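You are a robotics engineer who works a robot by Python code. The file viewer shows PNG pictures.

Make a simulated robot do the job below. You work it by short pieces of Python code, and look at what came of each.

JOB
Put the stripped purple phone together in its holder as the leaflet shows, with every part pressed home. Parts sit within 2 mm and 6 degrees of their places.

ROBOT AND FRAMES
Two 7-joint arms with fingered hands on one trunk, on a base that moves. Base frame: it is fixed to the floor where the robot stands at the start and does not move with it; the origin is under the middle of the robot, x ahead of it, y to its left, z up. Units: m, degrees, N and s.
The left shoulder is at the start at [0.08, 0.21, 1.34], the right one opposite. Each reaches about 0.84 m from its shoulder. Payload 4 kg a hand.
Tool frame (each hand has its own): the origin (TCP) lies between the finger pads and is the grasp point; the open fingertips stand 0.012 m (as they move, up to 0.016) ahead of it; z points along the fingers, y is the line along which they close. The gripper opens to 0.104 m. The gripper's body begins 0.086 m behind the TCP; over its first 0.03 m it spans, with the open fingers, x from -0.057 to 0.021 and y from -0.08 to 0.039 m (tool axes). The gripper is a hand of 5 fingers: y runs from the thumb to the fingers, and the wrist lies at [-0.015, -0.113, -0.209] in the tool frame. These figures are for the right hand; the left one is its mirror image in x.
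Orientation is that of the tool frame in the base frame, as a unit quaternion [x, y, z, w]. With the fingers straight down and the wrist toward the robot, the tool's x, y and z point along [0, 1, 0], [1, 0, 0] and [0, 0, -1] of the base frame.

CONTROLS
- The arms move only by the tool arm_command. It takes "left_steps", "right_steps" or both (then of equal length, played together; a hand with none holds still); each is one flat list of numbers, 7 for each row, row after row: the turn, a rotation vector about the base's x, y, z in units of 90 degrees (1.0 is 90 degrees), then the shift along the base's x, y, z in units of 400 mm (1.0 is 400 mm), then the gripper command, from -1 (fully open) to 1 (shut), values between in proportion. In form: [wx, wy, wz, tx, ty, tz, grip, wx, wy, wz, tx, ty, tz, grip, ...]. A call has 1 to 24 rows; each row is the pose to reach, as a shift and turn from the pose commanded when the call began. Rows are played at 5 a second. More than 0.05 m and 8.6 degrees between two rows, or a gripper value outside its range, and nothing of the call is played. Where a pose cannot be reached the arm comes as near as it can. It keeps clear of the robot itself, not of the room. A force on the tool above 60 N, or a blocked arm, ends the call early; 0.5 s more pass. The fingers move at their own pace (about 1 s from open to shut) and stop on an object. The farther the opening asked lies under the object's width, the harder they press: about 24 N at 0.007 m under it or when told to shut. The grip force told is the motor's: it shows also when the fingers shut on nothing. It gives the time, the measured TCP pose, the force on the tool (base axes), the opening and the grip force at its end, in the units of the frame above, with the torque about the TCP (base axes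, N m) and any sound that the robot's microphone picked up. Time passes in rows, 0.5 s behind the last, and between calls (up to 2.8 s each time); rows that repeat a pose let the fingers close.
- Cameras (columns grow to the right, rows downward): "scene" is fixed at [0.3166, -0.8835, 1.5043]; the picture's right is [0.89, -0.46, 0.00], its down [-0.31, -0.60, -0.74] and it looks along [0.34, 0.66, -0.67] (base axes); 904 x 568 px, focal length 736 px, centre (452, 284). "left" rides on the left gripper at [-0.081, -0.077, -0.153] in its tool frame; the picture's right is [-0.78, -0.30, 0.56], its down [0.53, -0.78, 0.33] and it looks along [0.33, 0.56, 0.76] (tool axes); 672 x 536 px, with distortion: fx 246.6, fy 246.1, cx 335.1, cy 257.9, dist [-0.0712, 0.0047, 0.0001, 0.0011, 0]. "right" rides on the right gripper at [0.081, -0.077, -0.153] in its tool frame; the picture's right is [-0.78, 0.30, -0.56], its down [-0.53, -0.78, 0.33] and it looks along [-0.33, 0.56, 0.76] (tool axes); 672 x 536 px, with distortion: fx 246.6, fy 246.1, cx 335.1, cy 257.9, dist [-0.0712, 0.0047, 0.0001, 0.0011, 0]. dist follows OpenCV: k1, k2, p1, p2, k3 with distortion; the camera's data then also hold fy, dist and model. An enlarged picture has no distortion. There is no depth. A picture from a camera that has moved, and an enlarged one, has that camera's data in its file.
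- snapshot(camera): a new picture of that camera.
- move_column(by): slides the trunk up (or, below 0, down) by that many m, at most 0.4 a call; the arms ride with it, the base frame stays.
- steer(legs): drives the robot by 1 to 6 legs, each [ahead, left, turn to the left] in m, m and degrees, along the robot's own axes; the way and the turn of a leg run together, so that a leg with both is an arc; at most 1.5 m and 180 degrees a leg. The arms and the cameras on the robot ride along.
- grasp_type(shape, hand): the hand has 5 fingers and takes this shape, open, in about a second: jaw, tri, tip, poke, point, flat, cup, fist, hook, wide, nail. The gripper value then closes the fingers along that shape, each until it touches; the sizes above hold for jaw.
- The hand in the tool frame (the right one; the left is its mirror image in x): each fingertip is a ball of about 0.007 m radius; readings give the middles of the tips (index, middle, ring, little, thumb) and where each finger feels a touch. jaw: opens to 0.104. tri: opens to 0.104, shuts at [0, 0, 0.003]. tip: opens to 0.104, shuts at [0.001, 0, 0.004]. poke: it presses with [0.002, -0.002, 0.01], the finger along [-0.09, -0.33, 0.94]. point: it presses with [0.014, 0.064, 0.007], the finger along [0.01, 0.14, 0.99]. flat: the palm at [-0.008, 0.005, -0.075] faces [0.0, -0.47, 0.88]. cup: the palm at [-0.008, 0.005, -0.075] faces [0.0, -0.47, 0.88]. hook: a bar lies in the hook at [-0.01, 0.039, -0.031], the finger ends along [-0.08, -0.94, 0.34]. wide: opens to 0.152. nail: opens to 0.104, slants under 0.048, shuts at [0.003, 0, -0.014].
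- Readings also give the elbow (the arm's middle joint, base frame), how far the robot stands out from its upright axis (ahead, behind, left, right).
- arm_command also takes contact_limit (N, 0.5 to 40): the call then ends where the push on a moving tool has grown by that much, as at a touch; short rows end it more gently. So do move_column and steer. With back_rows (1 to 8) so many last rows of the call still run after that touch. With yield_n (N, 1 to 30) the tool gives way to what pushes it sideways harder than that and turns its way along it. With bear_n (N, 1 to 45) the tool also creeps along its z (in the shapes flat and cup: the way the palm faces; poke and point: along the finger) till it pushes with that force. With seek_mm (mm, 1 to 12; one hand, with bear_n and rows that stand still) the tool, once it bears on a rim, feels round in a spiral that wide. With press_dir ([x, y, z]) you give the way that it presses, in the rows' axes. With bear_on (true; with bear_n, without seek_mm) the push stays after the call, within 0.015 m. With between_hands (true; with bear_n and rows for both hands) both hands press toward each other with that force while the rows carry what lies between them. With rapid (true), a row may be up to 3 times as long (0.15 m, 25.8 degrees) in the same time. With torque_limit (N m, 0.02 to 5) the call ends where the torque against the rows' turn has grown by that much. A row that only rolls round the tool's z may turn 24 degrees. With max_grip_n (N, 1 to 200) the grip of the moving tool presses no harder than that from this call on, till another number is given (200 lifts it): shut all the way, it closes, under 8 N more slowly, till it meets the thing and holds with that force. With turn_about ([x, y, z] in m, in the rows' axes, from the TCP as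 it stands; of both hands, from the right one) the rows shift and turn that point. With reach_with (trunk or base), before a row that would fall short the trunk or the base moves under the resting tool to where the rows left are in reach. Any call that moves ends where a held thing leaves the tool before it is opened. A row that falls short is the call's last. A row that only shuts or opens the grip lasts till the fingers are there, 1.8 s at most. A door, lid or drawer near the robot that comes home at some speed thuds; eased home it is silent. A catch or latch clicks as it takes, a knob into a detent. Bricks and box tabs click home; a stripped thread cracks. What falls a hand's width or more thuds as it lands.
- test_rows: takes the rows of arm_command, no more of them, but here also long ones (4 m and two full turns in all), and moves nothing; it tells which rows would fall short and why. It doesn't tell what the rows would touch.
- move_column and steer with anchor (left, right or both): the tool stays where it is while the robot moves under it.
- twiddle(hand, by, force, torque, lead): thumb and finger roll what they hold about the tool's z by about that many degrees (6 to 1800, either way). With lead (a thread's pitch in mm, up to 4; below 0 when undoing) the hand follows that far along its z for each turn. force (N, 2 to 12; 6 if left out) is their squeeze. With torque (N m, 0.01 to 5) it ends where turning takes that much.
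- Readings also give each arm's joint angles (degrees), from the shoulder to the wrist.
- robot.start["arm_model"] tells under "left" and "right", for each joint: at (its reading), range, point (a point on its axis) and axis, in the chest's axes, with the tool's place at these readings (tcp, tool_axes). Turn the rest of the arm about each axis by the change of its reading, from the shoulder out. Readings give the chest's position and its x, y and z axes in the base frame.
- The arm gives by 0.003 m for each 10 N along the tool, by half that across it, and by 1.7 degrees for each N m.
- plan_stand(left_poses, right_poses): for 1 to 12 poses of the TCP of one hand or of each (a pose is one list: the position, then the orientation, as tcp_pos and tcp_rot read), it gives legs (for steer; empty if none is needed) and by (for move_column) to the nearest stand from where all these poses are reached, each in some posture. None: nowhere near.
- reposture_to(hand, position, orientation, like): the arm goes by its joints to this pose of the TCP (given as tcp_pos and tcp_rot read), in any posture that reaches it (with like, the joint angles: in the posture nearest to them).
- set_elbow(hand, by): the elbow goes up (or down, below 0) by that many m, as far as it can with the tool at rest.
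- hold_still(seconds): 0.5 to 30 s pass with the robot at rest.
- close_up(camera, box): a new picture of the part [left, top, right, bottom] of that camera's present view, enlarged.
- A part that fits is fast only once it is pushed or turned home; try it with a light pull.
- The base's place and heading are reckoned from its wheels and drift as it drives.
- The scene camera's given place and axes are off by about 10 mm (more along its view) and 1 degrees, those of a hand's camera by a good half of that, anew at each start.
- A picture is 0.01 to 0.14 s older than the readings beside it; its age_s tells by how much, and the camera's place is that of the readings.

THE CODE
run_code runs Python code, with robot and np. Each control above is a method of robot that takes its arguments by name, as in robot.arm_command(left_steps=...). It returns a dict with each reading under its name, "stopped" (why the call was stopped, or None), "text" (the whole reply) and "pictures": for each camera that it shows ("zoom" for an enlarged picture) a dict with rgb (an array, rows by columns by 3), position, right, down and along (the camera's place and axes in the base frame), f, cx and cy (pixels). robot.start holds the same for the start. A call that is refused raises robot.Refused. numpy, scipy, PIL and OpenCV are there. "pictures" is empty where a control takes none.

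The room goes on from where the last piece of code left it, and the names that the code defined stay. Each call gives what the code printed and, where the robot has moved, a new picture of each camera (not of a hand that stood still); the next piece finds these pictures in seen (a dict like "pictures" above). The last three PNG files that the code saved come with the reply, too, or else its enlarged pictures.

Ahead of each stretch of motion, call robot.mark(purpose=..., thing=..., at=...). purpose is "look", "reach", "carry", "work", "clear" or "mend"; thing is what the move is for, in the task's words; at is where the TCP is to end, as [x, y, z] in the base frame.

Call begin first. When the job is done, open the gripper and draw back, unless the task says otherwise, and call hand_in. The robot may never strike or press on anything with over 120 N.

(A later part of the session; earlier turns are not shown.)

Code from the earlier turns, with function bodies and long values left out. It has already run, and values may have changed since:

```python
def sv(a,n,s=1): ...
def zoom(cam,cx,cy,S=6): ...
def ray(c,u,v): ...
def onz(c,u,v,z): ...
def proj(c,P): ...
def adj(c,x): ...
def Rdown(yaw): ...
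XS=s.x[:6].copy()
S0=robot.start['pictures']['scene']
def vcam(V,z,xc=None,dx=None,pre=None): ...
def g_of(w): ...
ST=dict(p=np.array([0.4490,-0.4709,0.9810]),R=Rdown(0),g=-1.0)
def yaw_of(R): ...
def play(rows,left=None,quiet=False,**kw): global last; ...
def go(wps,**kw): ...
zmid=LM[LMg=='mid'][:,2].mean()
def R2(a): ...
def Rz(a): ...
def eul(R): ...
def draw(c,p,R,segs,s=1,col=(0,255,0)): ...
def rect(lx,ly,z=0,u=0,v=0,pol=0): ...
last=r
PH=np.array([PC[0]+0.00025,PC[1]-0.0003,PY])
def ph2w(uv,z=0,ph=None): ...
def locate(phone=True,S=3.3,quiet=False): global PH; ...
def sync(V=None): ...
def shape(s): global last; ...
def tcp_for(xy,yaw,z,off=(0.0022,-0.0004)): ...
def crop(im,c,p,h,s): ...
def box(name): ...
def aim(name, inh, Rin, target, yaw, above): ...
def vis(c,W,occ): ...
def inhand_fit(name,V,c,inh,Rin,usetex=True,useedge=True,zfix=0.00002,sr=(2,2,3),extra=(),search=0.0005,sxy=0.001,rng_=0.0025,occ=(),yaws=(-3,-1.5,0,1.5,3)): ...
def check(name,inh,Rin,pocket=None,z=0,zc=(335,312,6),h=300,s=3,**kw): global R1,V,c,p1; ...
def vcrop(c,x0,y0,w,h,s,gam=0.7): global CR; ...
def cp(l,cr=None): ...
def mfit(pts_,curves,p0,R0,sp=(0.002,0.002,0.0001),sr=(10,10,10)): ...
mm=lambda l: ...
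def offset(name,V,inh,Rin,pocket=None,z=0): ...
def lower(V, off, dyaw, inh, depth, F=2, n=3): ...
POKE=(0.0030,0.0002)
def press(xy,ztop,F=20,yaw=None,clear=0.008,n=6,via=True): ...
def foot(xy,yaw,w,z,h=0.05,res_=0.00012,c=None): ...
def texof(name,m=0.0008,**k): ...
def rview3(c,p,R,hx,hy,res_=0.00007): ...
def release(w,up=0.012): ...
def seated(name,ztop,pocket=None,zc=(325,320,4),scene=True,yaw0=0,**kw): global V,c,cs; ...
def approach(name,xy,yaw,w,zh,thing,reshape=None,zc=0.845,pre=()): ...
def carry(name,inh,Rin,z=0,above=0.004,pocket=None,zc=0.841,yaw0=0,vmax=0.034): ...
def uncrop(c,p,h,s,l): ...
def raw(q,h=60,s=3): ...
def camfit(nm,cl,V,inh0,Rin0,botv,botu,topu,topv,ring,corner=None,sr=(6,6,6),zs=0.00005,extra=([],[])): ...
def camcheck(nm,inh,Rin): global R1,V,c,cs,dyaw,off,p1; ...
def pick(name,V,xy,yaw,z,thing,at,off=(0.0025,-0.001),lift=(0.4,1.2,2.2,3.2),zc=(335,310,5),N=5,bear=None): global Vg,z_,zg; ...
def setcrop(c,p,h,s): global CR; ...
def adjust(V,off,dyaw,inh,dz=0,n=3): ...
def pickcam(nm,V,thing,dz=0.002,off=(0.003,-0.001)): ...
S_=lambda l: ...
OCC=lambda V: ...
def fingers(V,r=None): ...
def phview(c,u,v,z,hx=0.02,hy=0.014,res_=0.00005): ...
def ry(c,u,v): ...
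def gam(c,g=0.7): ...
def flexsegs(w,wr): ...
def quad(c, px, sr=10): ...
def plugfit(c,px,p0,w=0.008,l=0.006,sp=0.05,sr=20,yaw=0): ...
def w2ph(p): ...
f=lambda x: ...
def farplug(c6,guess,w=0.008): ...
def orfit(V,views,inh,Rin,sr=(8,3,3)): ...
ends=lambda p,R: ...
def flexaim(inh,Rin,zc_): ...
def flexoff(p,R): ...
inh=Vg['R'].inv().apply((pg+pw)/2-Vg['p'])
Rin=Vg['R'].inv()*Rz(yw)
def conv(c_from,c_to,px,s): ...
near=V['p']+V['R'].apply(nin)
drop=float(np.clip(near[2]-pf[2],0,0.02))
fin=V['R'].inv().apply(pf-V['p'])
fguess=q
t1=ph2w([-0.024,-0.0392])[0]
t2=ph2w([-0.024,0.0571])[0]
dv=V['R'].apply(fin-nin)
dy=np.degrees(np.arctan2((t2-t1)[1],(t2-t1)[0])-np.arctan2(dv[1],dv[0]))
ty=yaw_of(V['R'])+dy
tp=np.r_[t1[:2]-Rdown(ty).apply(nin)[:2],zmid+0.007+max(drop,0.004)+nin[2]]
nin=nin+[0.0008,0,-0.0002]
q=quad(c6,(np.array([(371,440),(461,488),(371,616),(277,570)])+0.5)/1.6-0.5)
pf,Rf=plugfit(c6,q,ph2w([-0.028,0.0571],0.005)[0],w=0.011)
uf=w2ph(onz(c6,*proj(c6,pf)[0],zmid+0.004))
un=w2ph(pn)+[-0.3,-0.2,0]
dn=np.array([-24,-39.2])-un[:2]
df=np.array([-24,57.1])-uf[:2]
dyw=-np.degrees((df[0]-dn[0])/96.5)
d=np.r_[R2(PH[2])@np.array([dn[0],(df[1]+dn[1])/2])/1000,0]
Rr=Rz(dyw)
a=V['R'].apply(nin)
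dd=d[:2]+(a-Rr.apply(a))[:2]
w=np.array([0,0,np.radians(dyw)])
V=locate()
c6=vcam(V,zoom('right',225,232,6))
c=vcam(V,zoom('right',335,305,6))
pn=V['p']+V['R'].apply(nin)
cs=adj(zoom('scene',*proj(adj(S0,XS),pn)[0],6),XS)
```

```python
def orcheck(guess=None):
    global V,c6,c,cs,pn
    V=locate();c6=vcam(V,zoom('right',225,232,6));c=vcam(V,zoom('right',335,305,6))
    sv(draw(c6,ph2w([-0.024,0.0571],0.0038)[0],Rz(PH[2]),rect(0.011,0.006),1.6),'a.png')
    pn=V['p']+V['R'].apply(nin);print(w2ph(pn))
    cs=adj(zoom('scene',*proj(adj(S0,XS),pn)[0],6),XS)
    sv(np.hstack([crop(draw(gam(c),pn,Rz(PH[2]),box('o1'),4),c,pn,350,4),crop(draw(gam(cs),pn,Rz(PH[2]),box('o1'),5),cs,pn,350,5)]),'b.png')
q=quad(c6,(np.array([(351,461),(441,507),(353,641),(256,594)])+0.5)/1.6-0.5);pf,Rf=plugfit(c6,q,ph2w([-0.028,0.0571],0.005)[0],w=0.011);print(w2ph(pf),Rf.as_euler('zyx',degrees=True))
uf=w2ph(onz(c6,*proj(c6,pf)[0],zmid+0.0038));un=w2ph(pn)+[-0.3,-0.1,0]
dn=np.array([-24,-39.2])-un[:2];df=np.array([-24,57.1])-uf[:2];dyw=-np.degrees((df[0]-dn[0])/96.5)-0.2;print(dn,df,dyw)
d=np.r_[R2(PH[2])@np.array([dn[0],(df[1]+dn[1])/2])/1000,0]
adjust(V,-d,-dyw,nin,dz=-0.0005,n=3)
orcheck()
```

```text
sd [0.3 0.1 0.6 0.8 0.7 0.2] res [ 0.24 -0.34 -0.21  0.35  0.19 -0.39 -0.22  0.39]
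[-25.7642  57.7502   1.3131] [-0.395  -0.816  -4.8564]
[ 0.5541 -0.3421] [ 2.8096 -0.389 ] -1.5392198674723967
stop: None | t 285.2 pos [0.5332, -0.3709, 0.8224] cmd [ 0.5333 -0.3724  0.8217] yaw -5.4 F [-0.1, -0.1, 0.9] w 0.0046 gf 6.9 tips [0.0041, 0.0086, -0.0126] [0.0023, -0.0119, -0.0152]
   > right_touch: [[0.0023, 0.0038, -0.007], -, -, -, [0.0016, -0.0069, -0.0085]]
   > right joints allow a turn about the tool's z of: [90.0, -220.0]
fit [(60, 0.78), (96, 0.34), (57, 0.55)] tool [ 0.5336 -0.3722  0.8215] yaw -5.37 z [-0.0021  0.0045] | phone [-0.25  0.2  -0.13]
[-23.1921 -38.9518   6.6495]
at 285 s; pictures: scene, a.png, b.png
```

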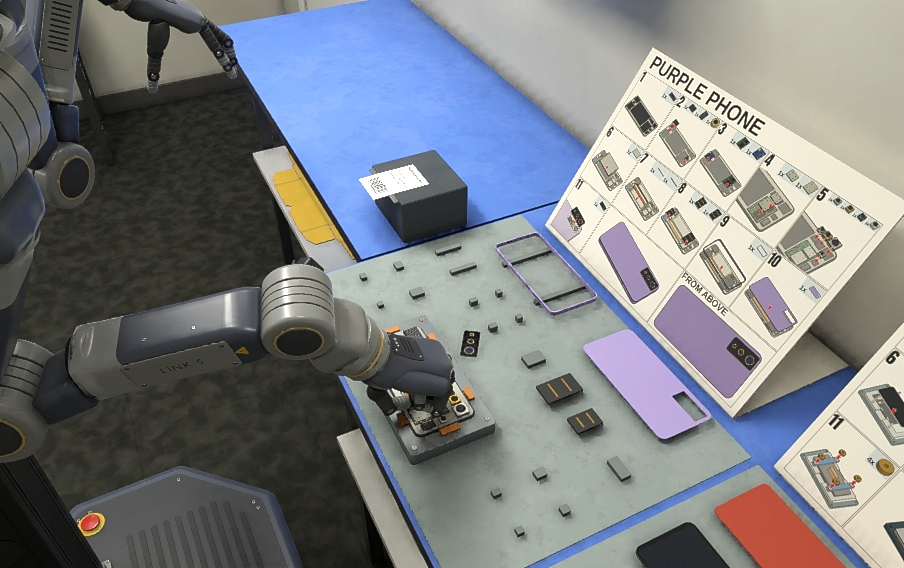

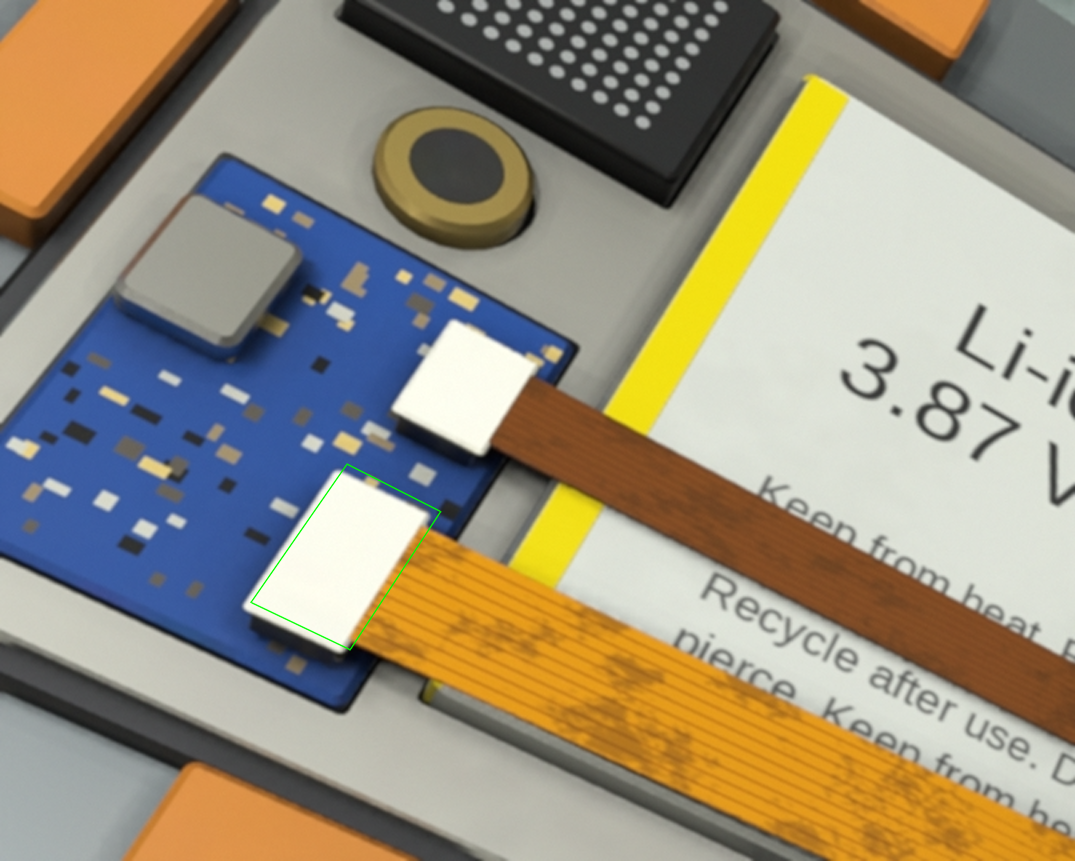

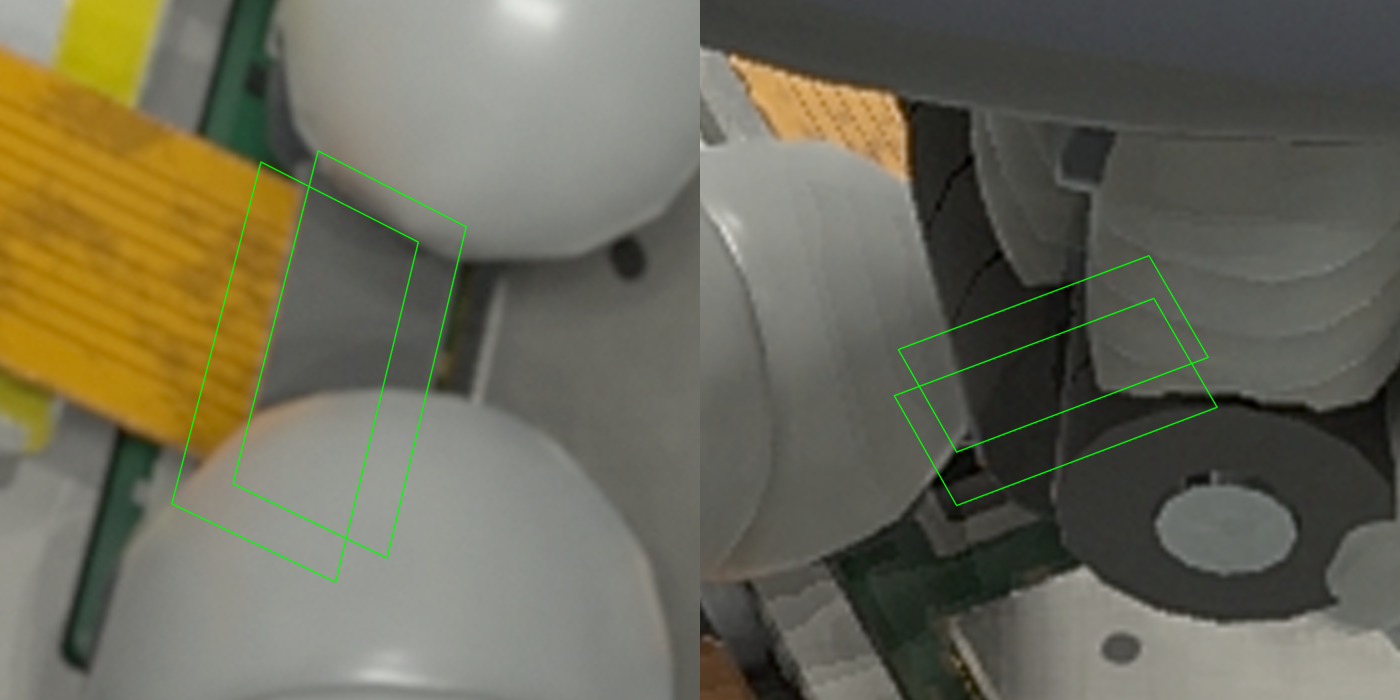

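```python
r=lower(V,np.r_[R2(PH[2])@[0.0003,0.0003],0],0,nin,0.0012,F=2.5,n=3)
V=locate(quiet=True);print(w2ph(V['p']+V['R'].apply(nin)));sync(V)
robot.mark(purpose='clear',thing='orange flex cable',at=list(V['p']+[0,0,0.006]))
g=g_of(0.013)
play([[0,0,0,0,0,0.0006,g],[0,0,0,0,0,0.001,g],[0,0,0,0,0,0.004,g],[0,0,0,0,0,0.007,g]])
V=locate();c6=vcam(V,zoom('right',225,232,6));c=vcam(V,zoom('right',335,305,6))
sv(draw(c6,ph2w([-0.024,0.0571],0.0038)[0],Rz(PH[2]),rect(0.011,0.006),1.6),'a.png')
pn=ph2w([-0.024,-0.0392],0.0036)[0];cs=adj(zoom('scene',*proj(adj(S0,XS),pn)[0],6),XS)
sv(np.hstack([crop(draw(gam(c),pn,Rz(PH[2]),box('o1'),4),c,pn,350,4),crop(draw(gam(cs),pn,Rz(PH[2]),box('o1'),5),cs,pn,350,5)]),'b.png')
```

```text
stop: None | t 286.1 pos [0.5335, -0.3703, 0.8208] cmd [ 0.5333 -0.3725  0.8208] yaw -5.5 F [0.5, 0.5, 3.0] w 0.0051 gf 7.2 tips [0.0044, 0.0074, -0.0146] [0.0021, -0.0127, -0.0147]
   > right_mean force: [0.3, 0.02, 3.29]
   > right_touch: [[0.0029, 0.006, -0.0072], -, -, -, [0.0012, -0.0079, -0.0081]]
   > right joints allow a turn about the tool's z of: [90.0, -220.0]
[-23.0264 -39.1649   6.0352]
stop: None | t 287.8 pos [0.5324, -0.372, 0.8269] cmd [ 0.5338 -0.3724  0.8279] yaw -5.4 F [0.3, 0.1, 0.1] w 0.013 gf 0.0 tips [0.0028, 0.015, -0.0139] [0.0019, -0.0143, -0.015]
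   > right joints allow a turn about the tool's z of: [90.0, -220.0]
fit [(50, 0.93), (96, 0.36), (56, 0.5)] tool [ 0.5331 -0.3734  0.8259] yaw -5.31 z [-0.0033  0.005 ] | phone [-0.24  0.16 -0.13]
at 288 s; pictures: scene, right, a.png, b.png
```

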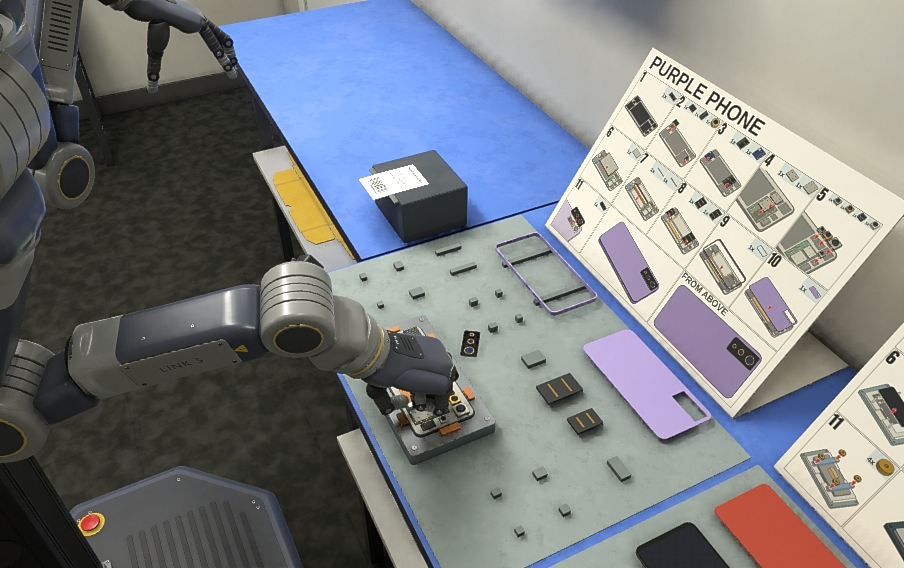

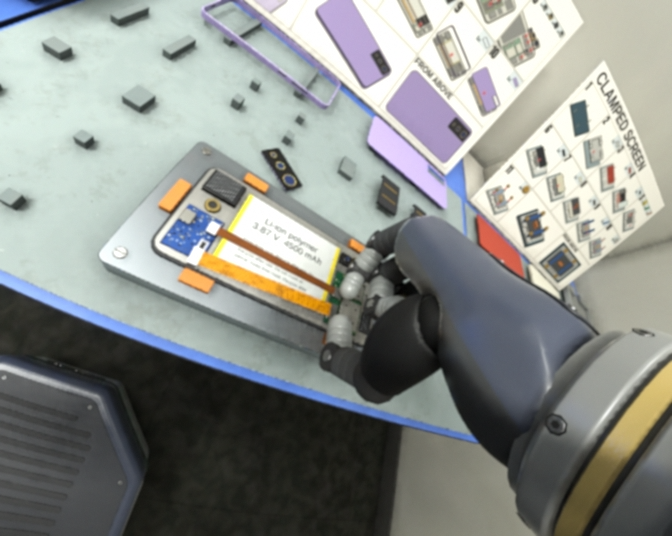

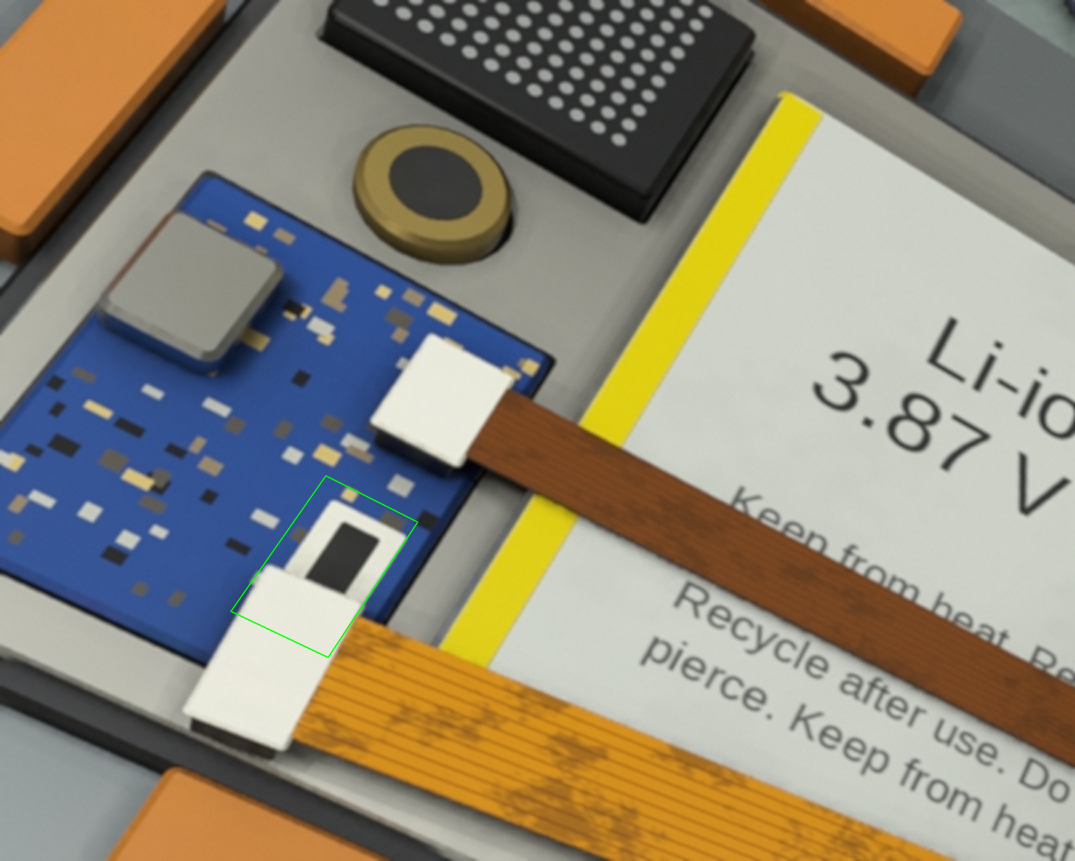

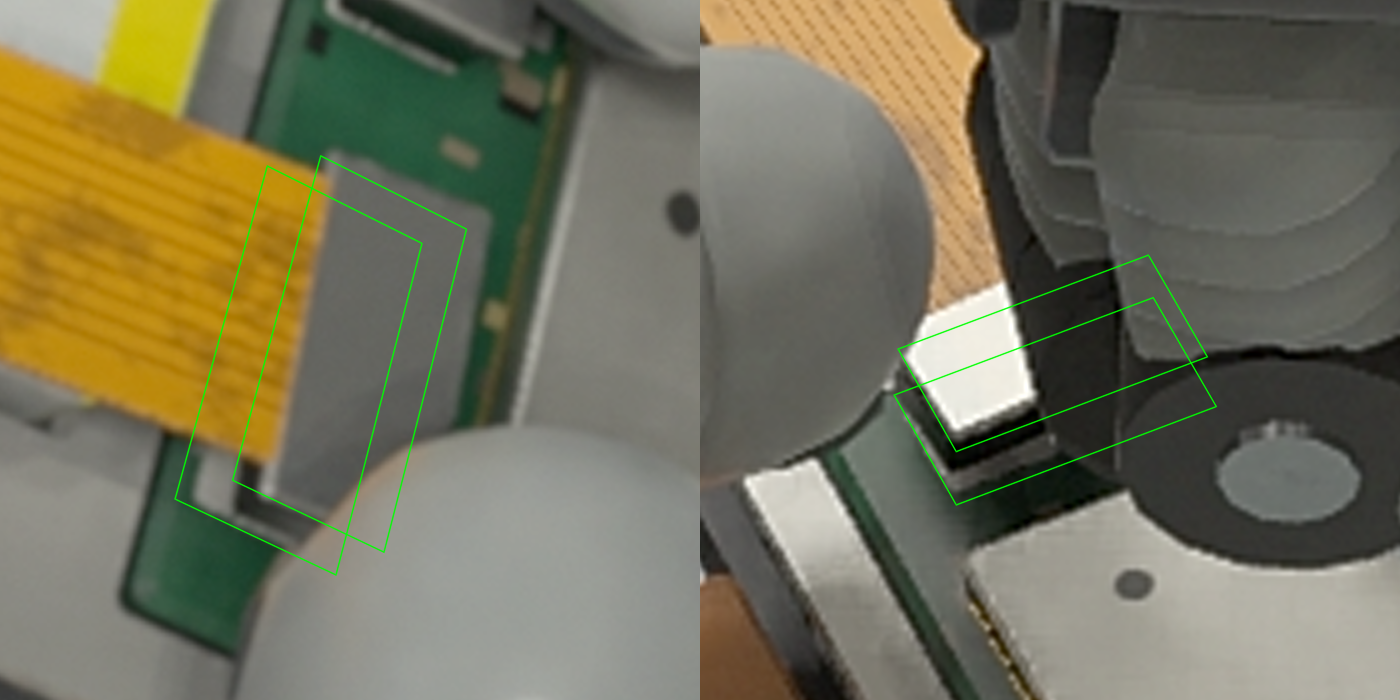

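```python
q=quad(c6,(np.array([(268,564),(364,603),(285,750),(184,711)])+0.5)/1.6-0.5);pf,Rf=plugfit(c6,q,ph2w([-0.031,0.0571],0.004)[0],w=0.011)
uw=w2ph(onz(c6,*proj(c6,pf)[0],zmid+0.0037));print(uw,Rf.as_euler('zyx',degrees=True))
sync(V)
st=ph2w([uw[0]/1000-0.0055-0.0085,0.057])[0];BALL=(0.003,-0.0015)
robot.mark(purpose='mend',thing='orange flex cable',at=list(tcp_for(ph2w([-0.035,0.057])[0],-1.3,0.8363,BALL)))
go([(np.r_[ST['p'][:2],0.84],None,None),(tcp_for(st,-1.3,0.853,BALL),-1.3,None)],vmax=0.024,quiet=True)
shape('poke')
go([(tcp_for(st,-1.3,0.8385,BALL),None,None)],vmax=0.007)
def pokeview(u=-0.024,v=0.0571,nm='o2'):
    global V,c,cs,pn
    V=locate();c=vcam(V,zoom('right',325,305,6));pn=ph2w([u,v],0.0036)[0];cs=adj(zoom('scene',*proj(adj(S0,XS),ph2w([-0.02,0.01])[0])[0],6),XS)
    print('ball',w2ph(V['p']+V['R'].apply(last['right_fingertips'][0])))
    tg=ph2w([u,0.00895],0.0036)[0];S_=flexsegs(*( (0.011,0.009) if nm=='o2' else (0.008,0.006)))
    sv(crop(draw(gam(c),tg,Rz(PH[2]),S_,3),c,pn,450,3),'a.png');im=draw(gam(cs),tg,Rz(PH[2]),S_,4)
    sv(np.hstack([crop(im,cs,ph2w([u,vv],0.0036)[0],330,4) for vv in (0.0571,-0.0392)]),'b.png')
pokeview()
```

```text
sd [0.2 0.1 0.6 1.  0.9 0.2] res [ 0.15 -0.19 -0.13  0.19  0.11 -0.23 -0.13  0.23]
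[-30.9162  56.6838   3.7   ] [ 2.1936 -3.8652 -3.2063]
stop: None | t 292.4 pos [0.5134, -0.2731, 0.8396] cmd [ 0.5139 -0.2749  0.8385] yaw -1.3 F [-0.1, 0.8, 0.4] w 0.0003 gf 0.1 tips [0.0024, 0.0005, 0.003] [0.0068, -0.0029, -0.0412]
   > right joints allow a turn about the tool's z of: [70.0, -100.0]
fit [(46, 0.49), (49, 0.3), (107, 0.6)] tool [ 0.5139 -0.2739  0.84  ] yaw -1.25 z [-0.0043  0.0003] | phone [-0.27  0.43 -0.1 ]
ball [-42.8119  57.1126  12.2306]
at 292 s; pictures: scene, right, a.png, b.png
```

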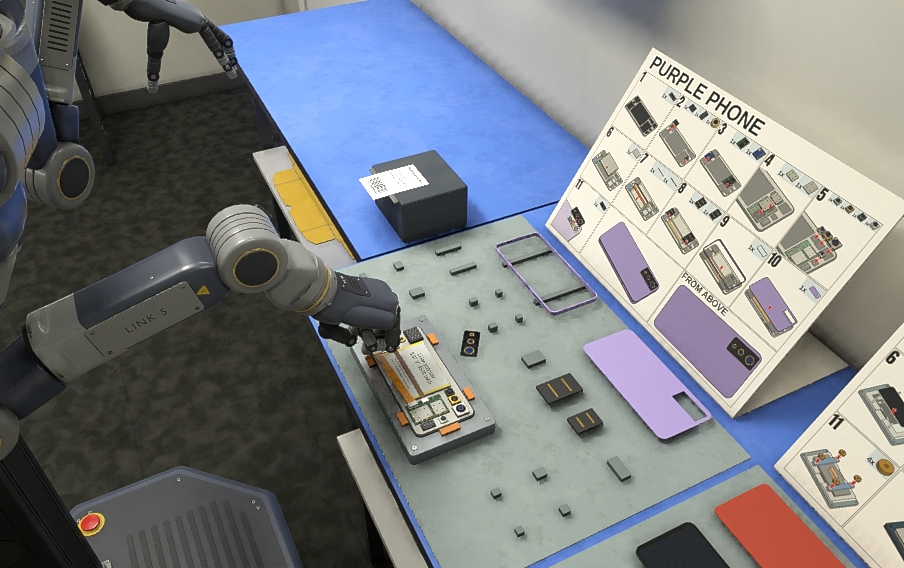

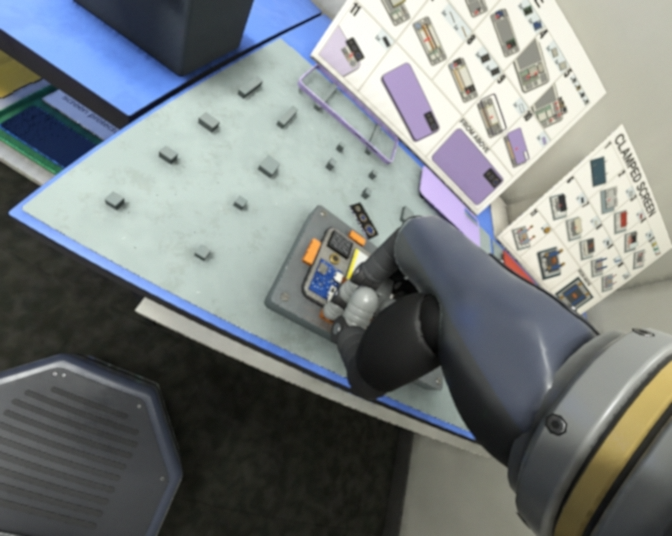

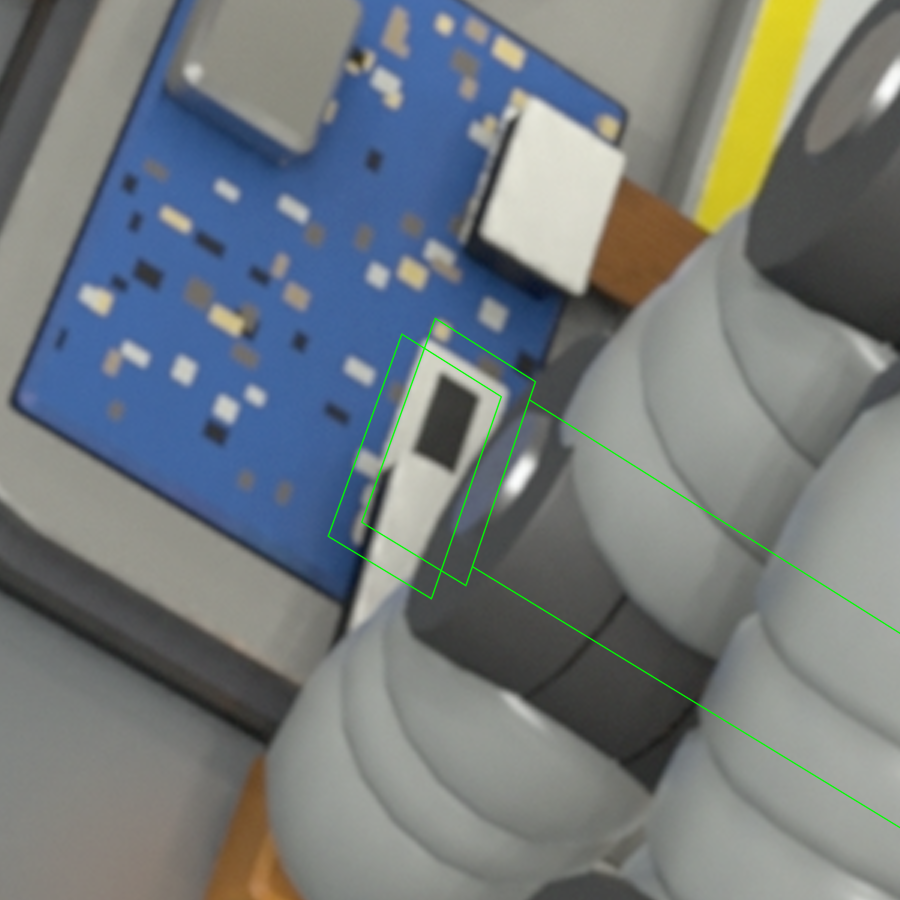

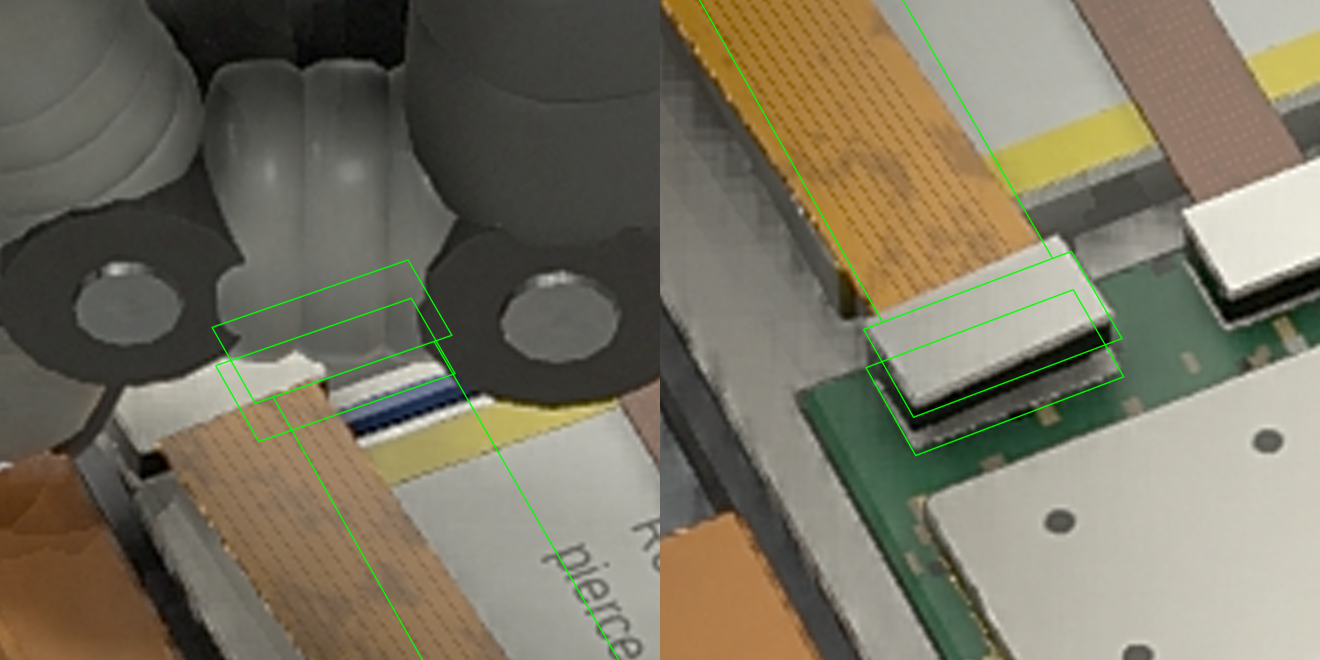

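```python
sync(V);d=R2(PH[2])@np.array([1,0])
play([[0,0,0,*(d*a),z,ST['g']] for a,z in((-0.0003,-0.002),(0,-0.0036),(0.002,-0.0036),(0.004,-0.0036),(0.0055,-0.0036),(0.0062,-0.0036))])
pokeview()
```

```text
stop: None | t 294.0 pos [0.5194, -0.2725, 0.8365] cmd [ 0.5201 -0.2741  0.8364] yaw -1.3 F [-0.4, 0.2, 0.2] w 0.0003 gf 0.0 tips [0.0024, 0.0005, 0.003] [0.0068, -0.0029, -0.0412]
   > right joints allow a turn about the tool's z of: [70.0, -240.0]
fit [(40, 0.73), (48, 0.43), (107, 0.66)] tool [ 0.5202 -0.2738  0.836 ] yaw -1.31 z [-0.004   0.0025] | phone [-0.27  0.46 -0.11]
ball [-36.5447  57.3661   8.19  ]
at 294 s; pictures: scene, right, a.png, b.png
```

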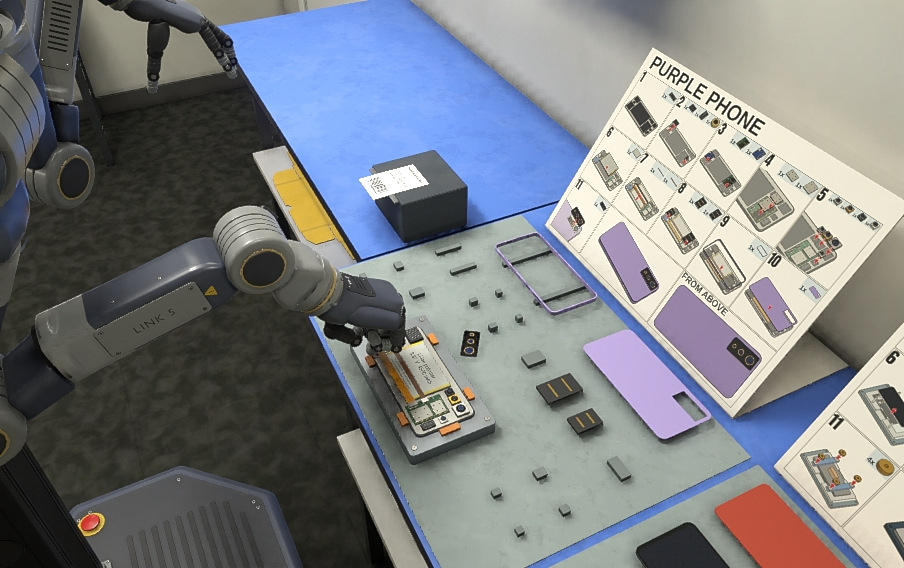

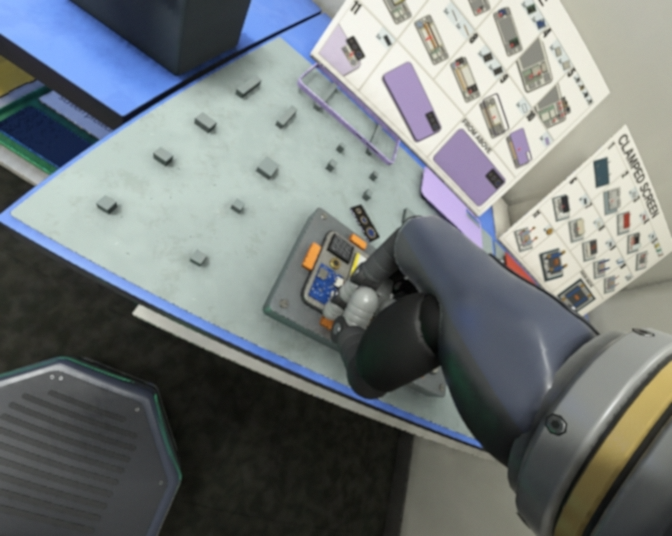

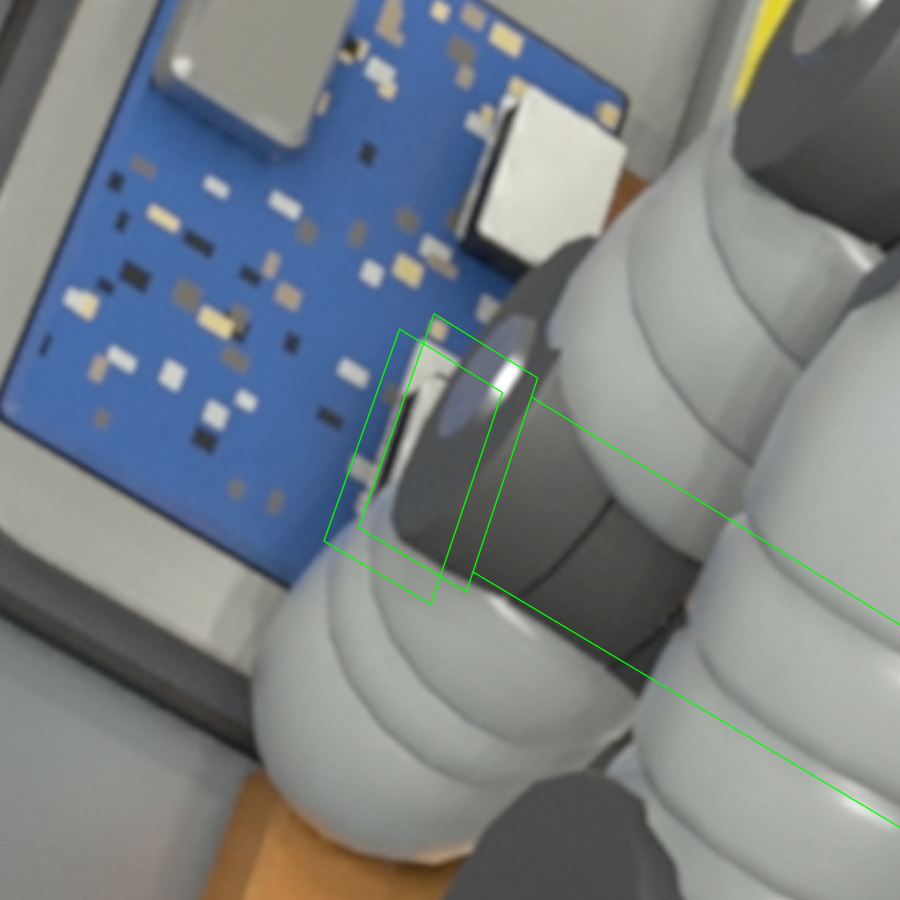

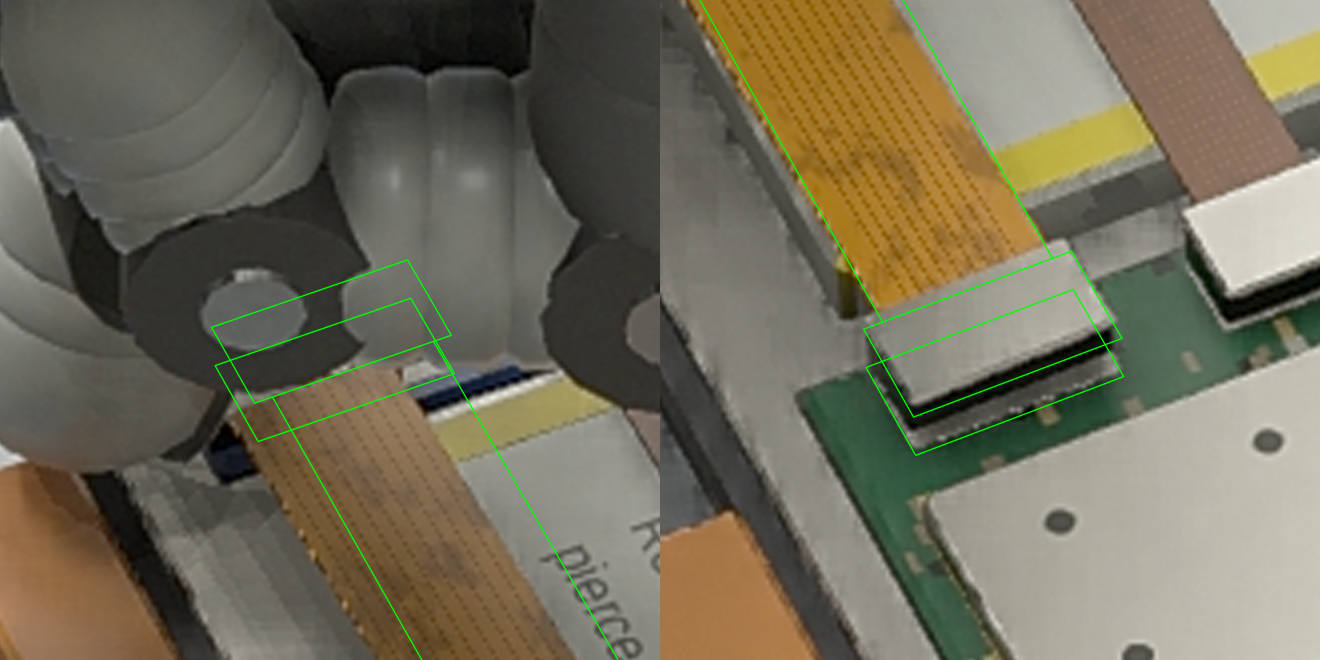

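```python
sync(V)
play([[0,0,0,*(d*a),0,ST['g']] for a in(0.001,0.002,0.0025)])
pokeview()
```

```text
stop: None | t 295.2 pos [0.5216, -0.2729, 0.835] cmd [ 0.5227 -0.2739  0.836 ] yaw -1.3 F [-0.3, 0.5, 0.1] w 0.0003 gf 0.0 tips [0.0022, 0.0004, 0.0031] [0.0068, -0.0029, -0.0412]
   > right_touch: [[0.0054, 0.0035, 0.0111], -, -, -, -]
   > right joints allow a turn about the tool's z of: [70.0, -240.0]
fit [(54, 0.63), (46, 0.52), (108, 0.69)] tool [ 0.5228 -0.2744  0.8362] yaw -1.26 z [-0.0028  0.0014] | phone [-0.27  0.45 -0.11]
ball [-34.0767  56.6737   8.3037]
at 295 s; pictures: scene, a.png, b.png
```

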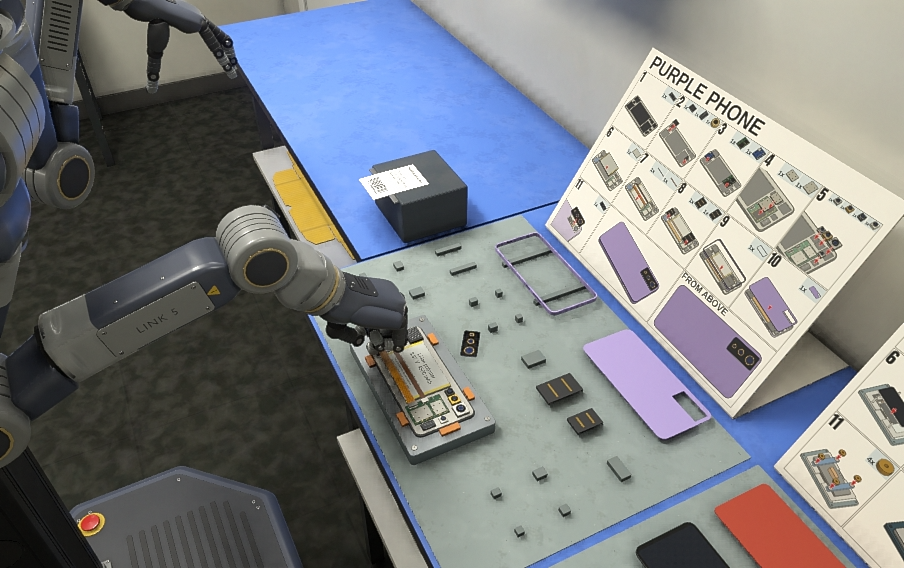

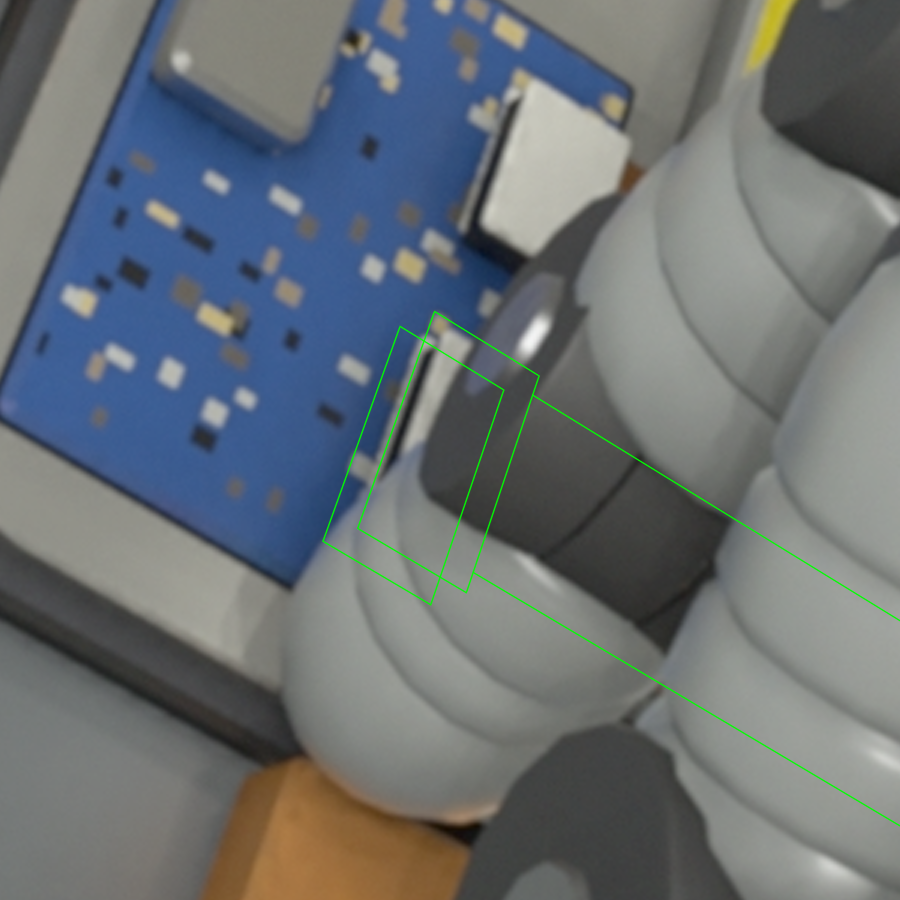

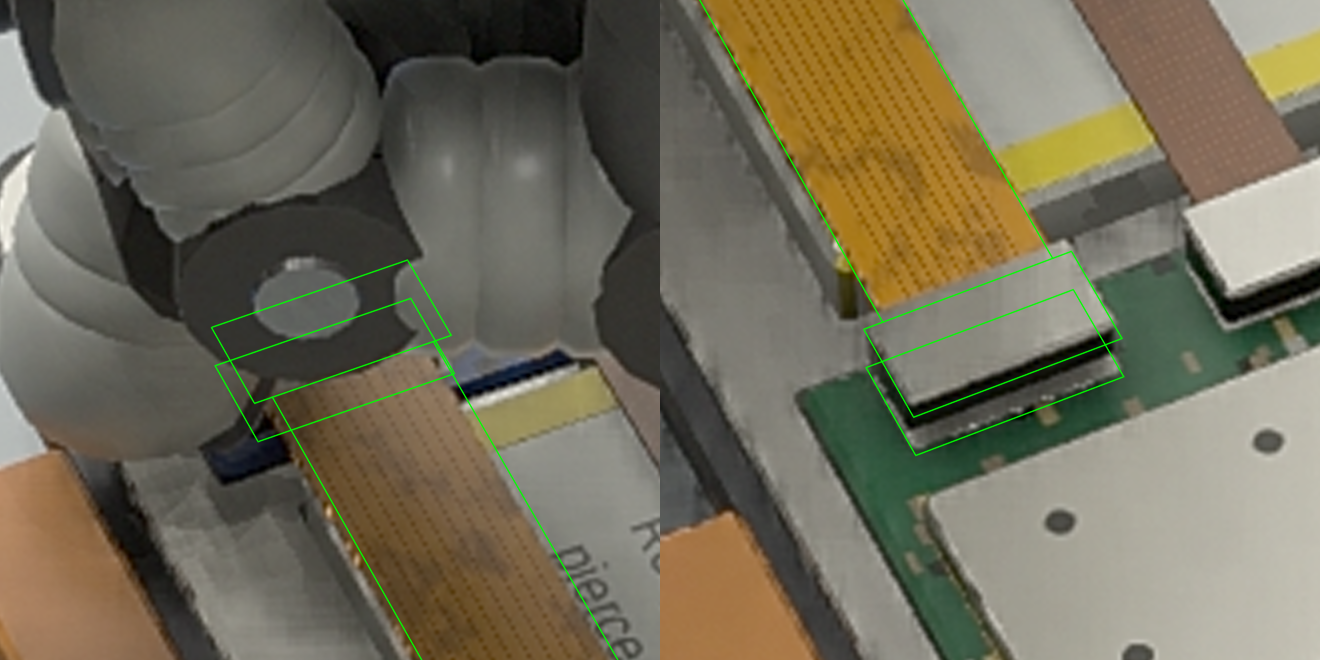

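```python
sync(V);xy=ph2w([-0.024,0.0571])[0]
play([[0,0,0,*(d*a),z,ST['g']] for a,z in((0.0006,0),(0.0006,0),(-0.0012,0.001),(-0.001,0.0055))],quiet=True)
robot.mark(purpose='work',thing='orange flex cable',at=list(tcp_for(xy,-1.3,zmid+0.0138,POKE)))
r=press(xy,zmid+0.0045,F=9,clear=0.001,n=5)
pokeview()
```

```text
stop: None | t 298.5 pos [0.5338, -0.2723, 0.8366] cmd [ 0.533  -0.275   0.8366] yaw -1.3 F [0.8, 0.2, 8.8] w 0.0003 gf 0.1 tips [0.0021, -0.0003, 0.0033] [0.0068, -0.0029, -0.0412]
   > right_mean force: [1.34, 0.21, 9.29]
   > right_touch: [[0.0038, 0.0029, 0.0097], -, -, -, -]
   > right joints allow a turn about the tool's z of: [70.0, -230.0]
fit [(52, 0.81), (49, 0.49), (112, 0.58)] tool [ 0.5341 -0.274   0.8384] yaw -1.29 z [0.0053 0.0037] | phone [-0.32  0.39 -0.08]
ball [-23.3783  57.2501  10.3083]
at 299 s; pictures: scene, right, a.png, b.png
```

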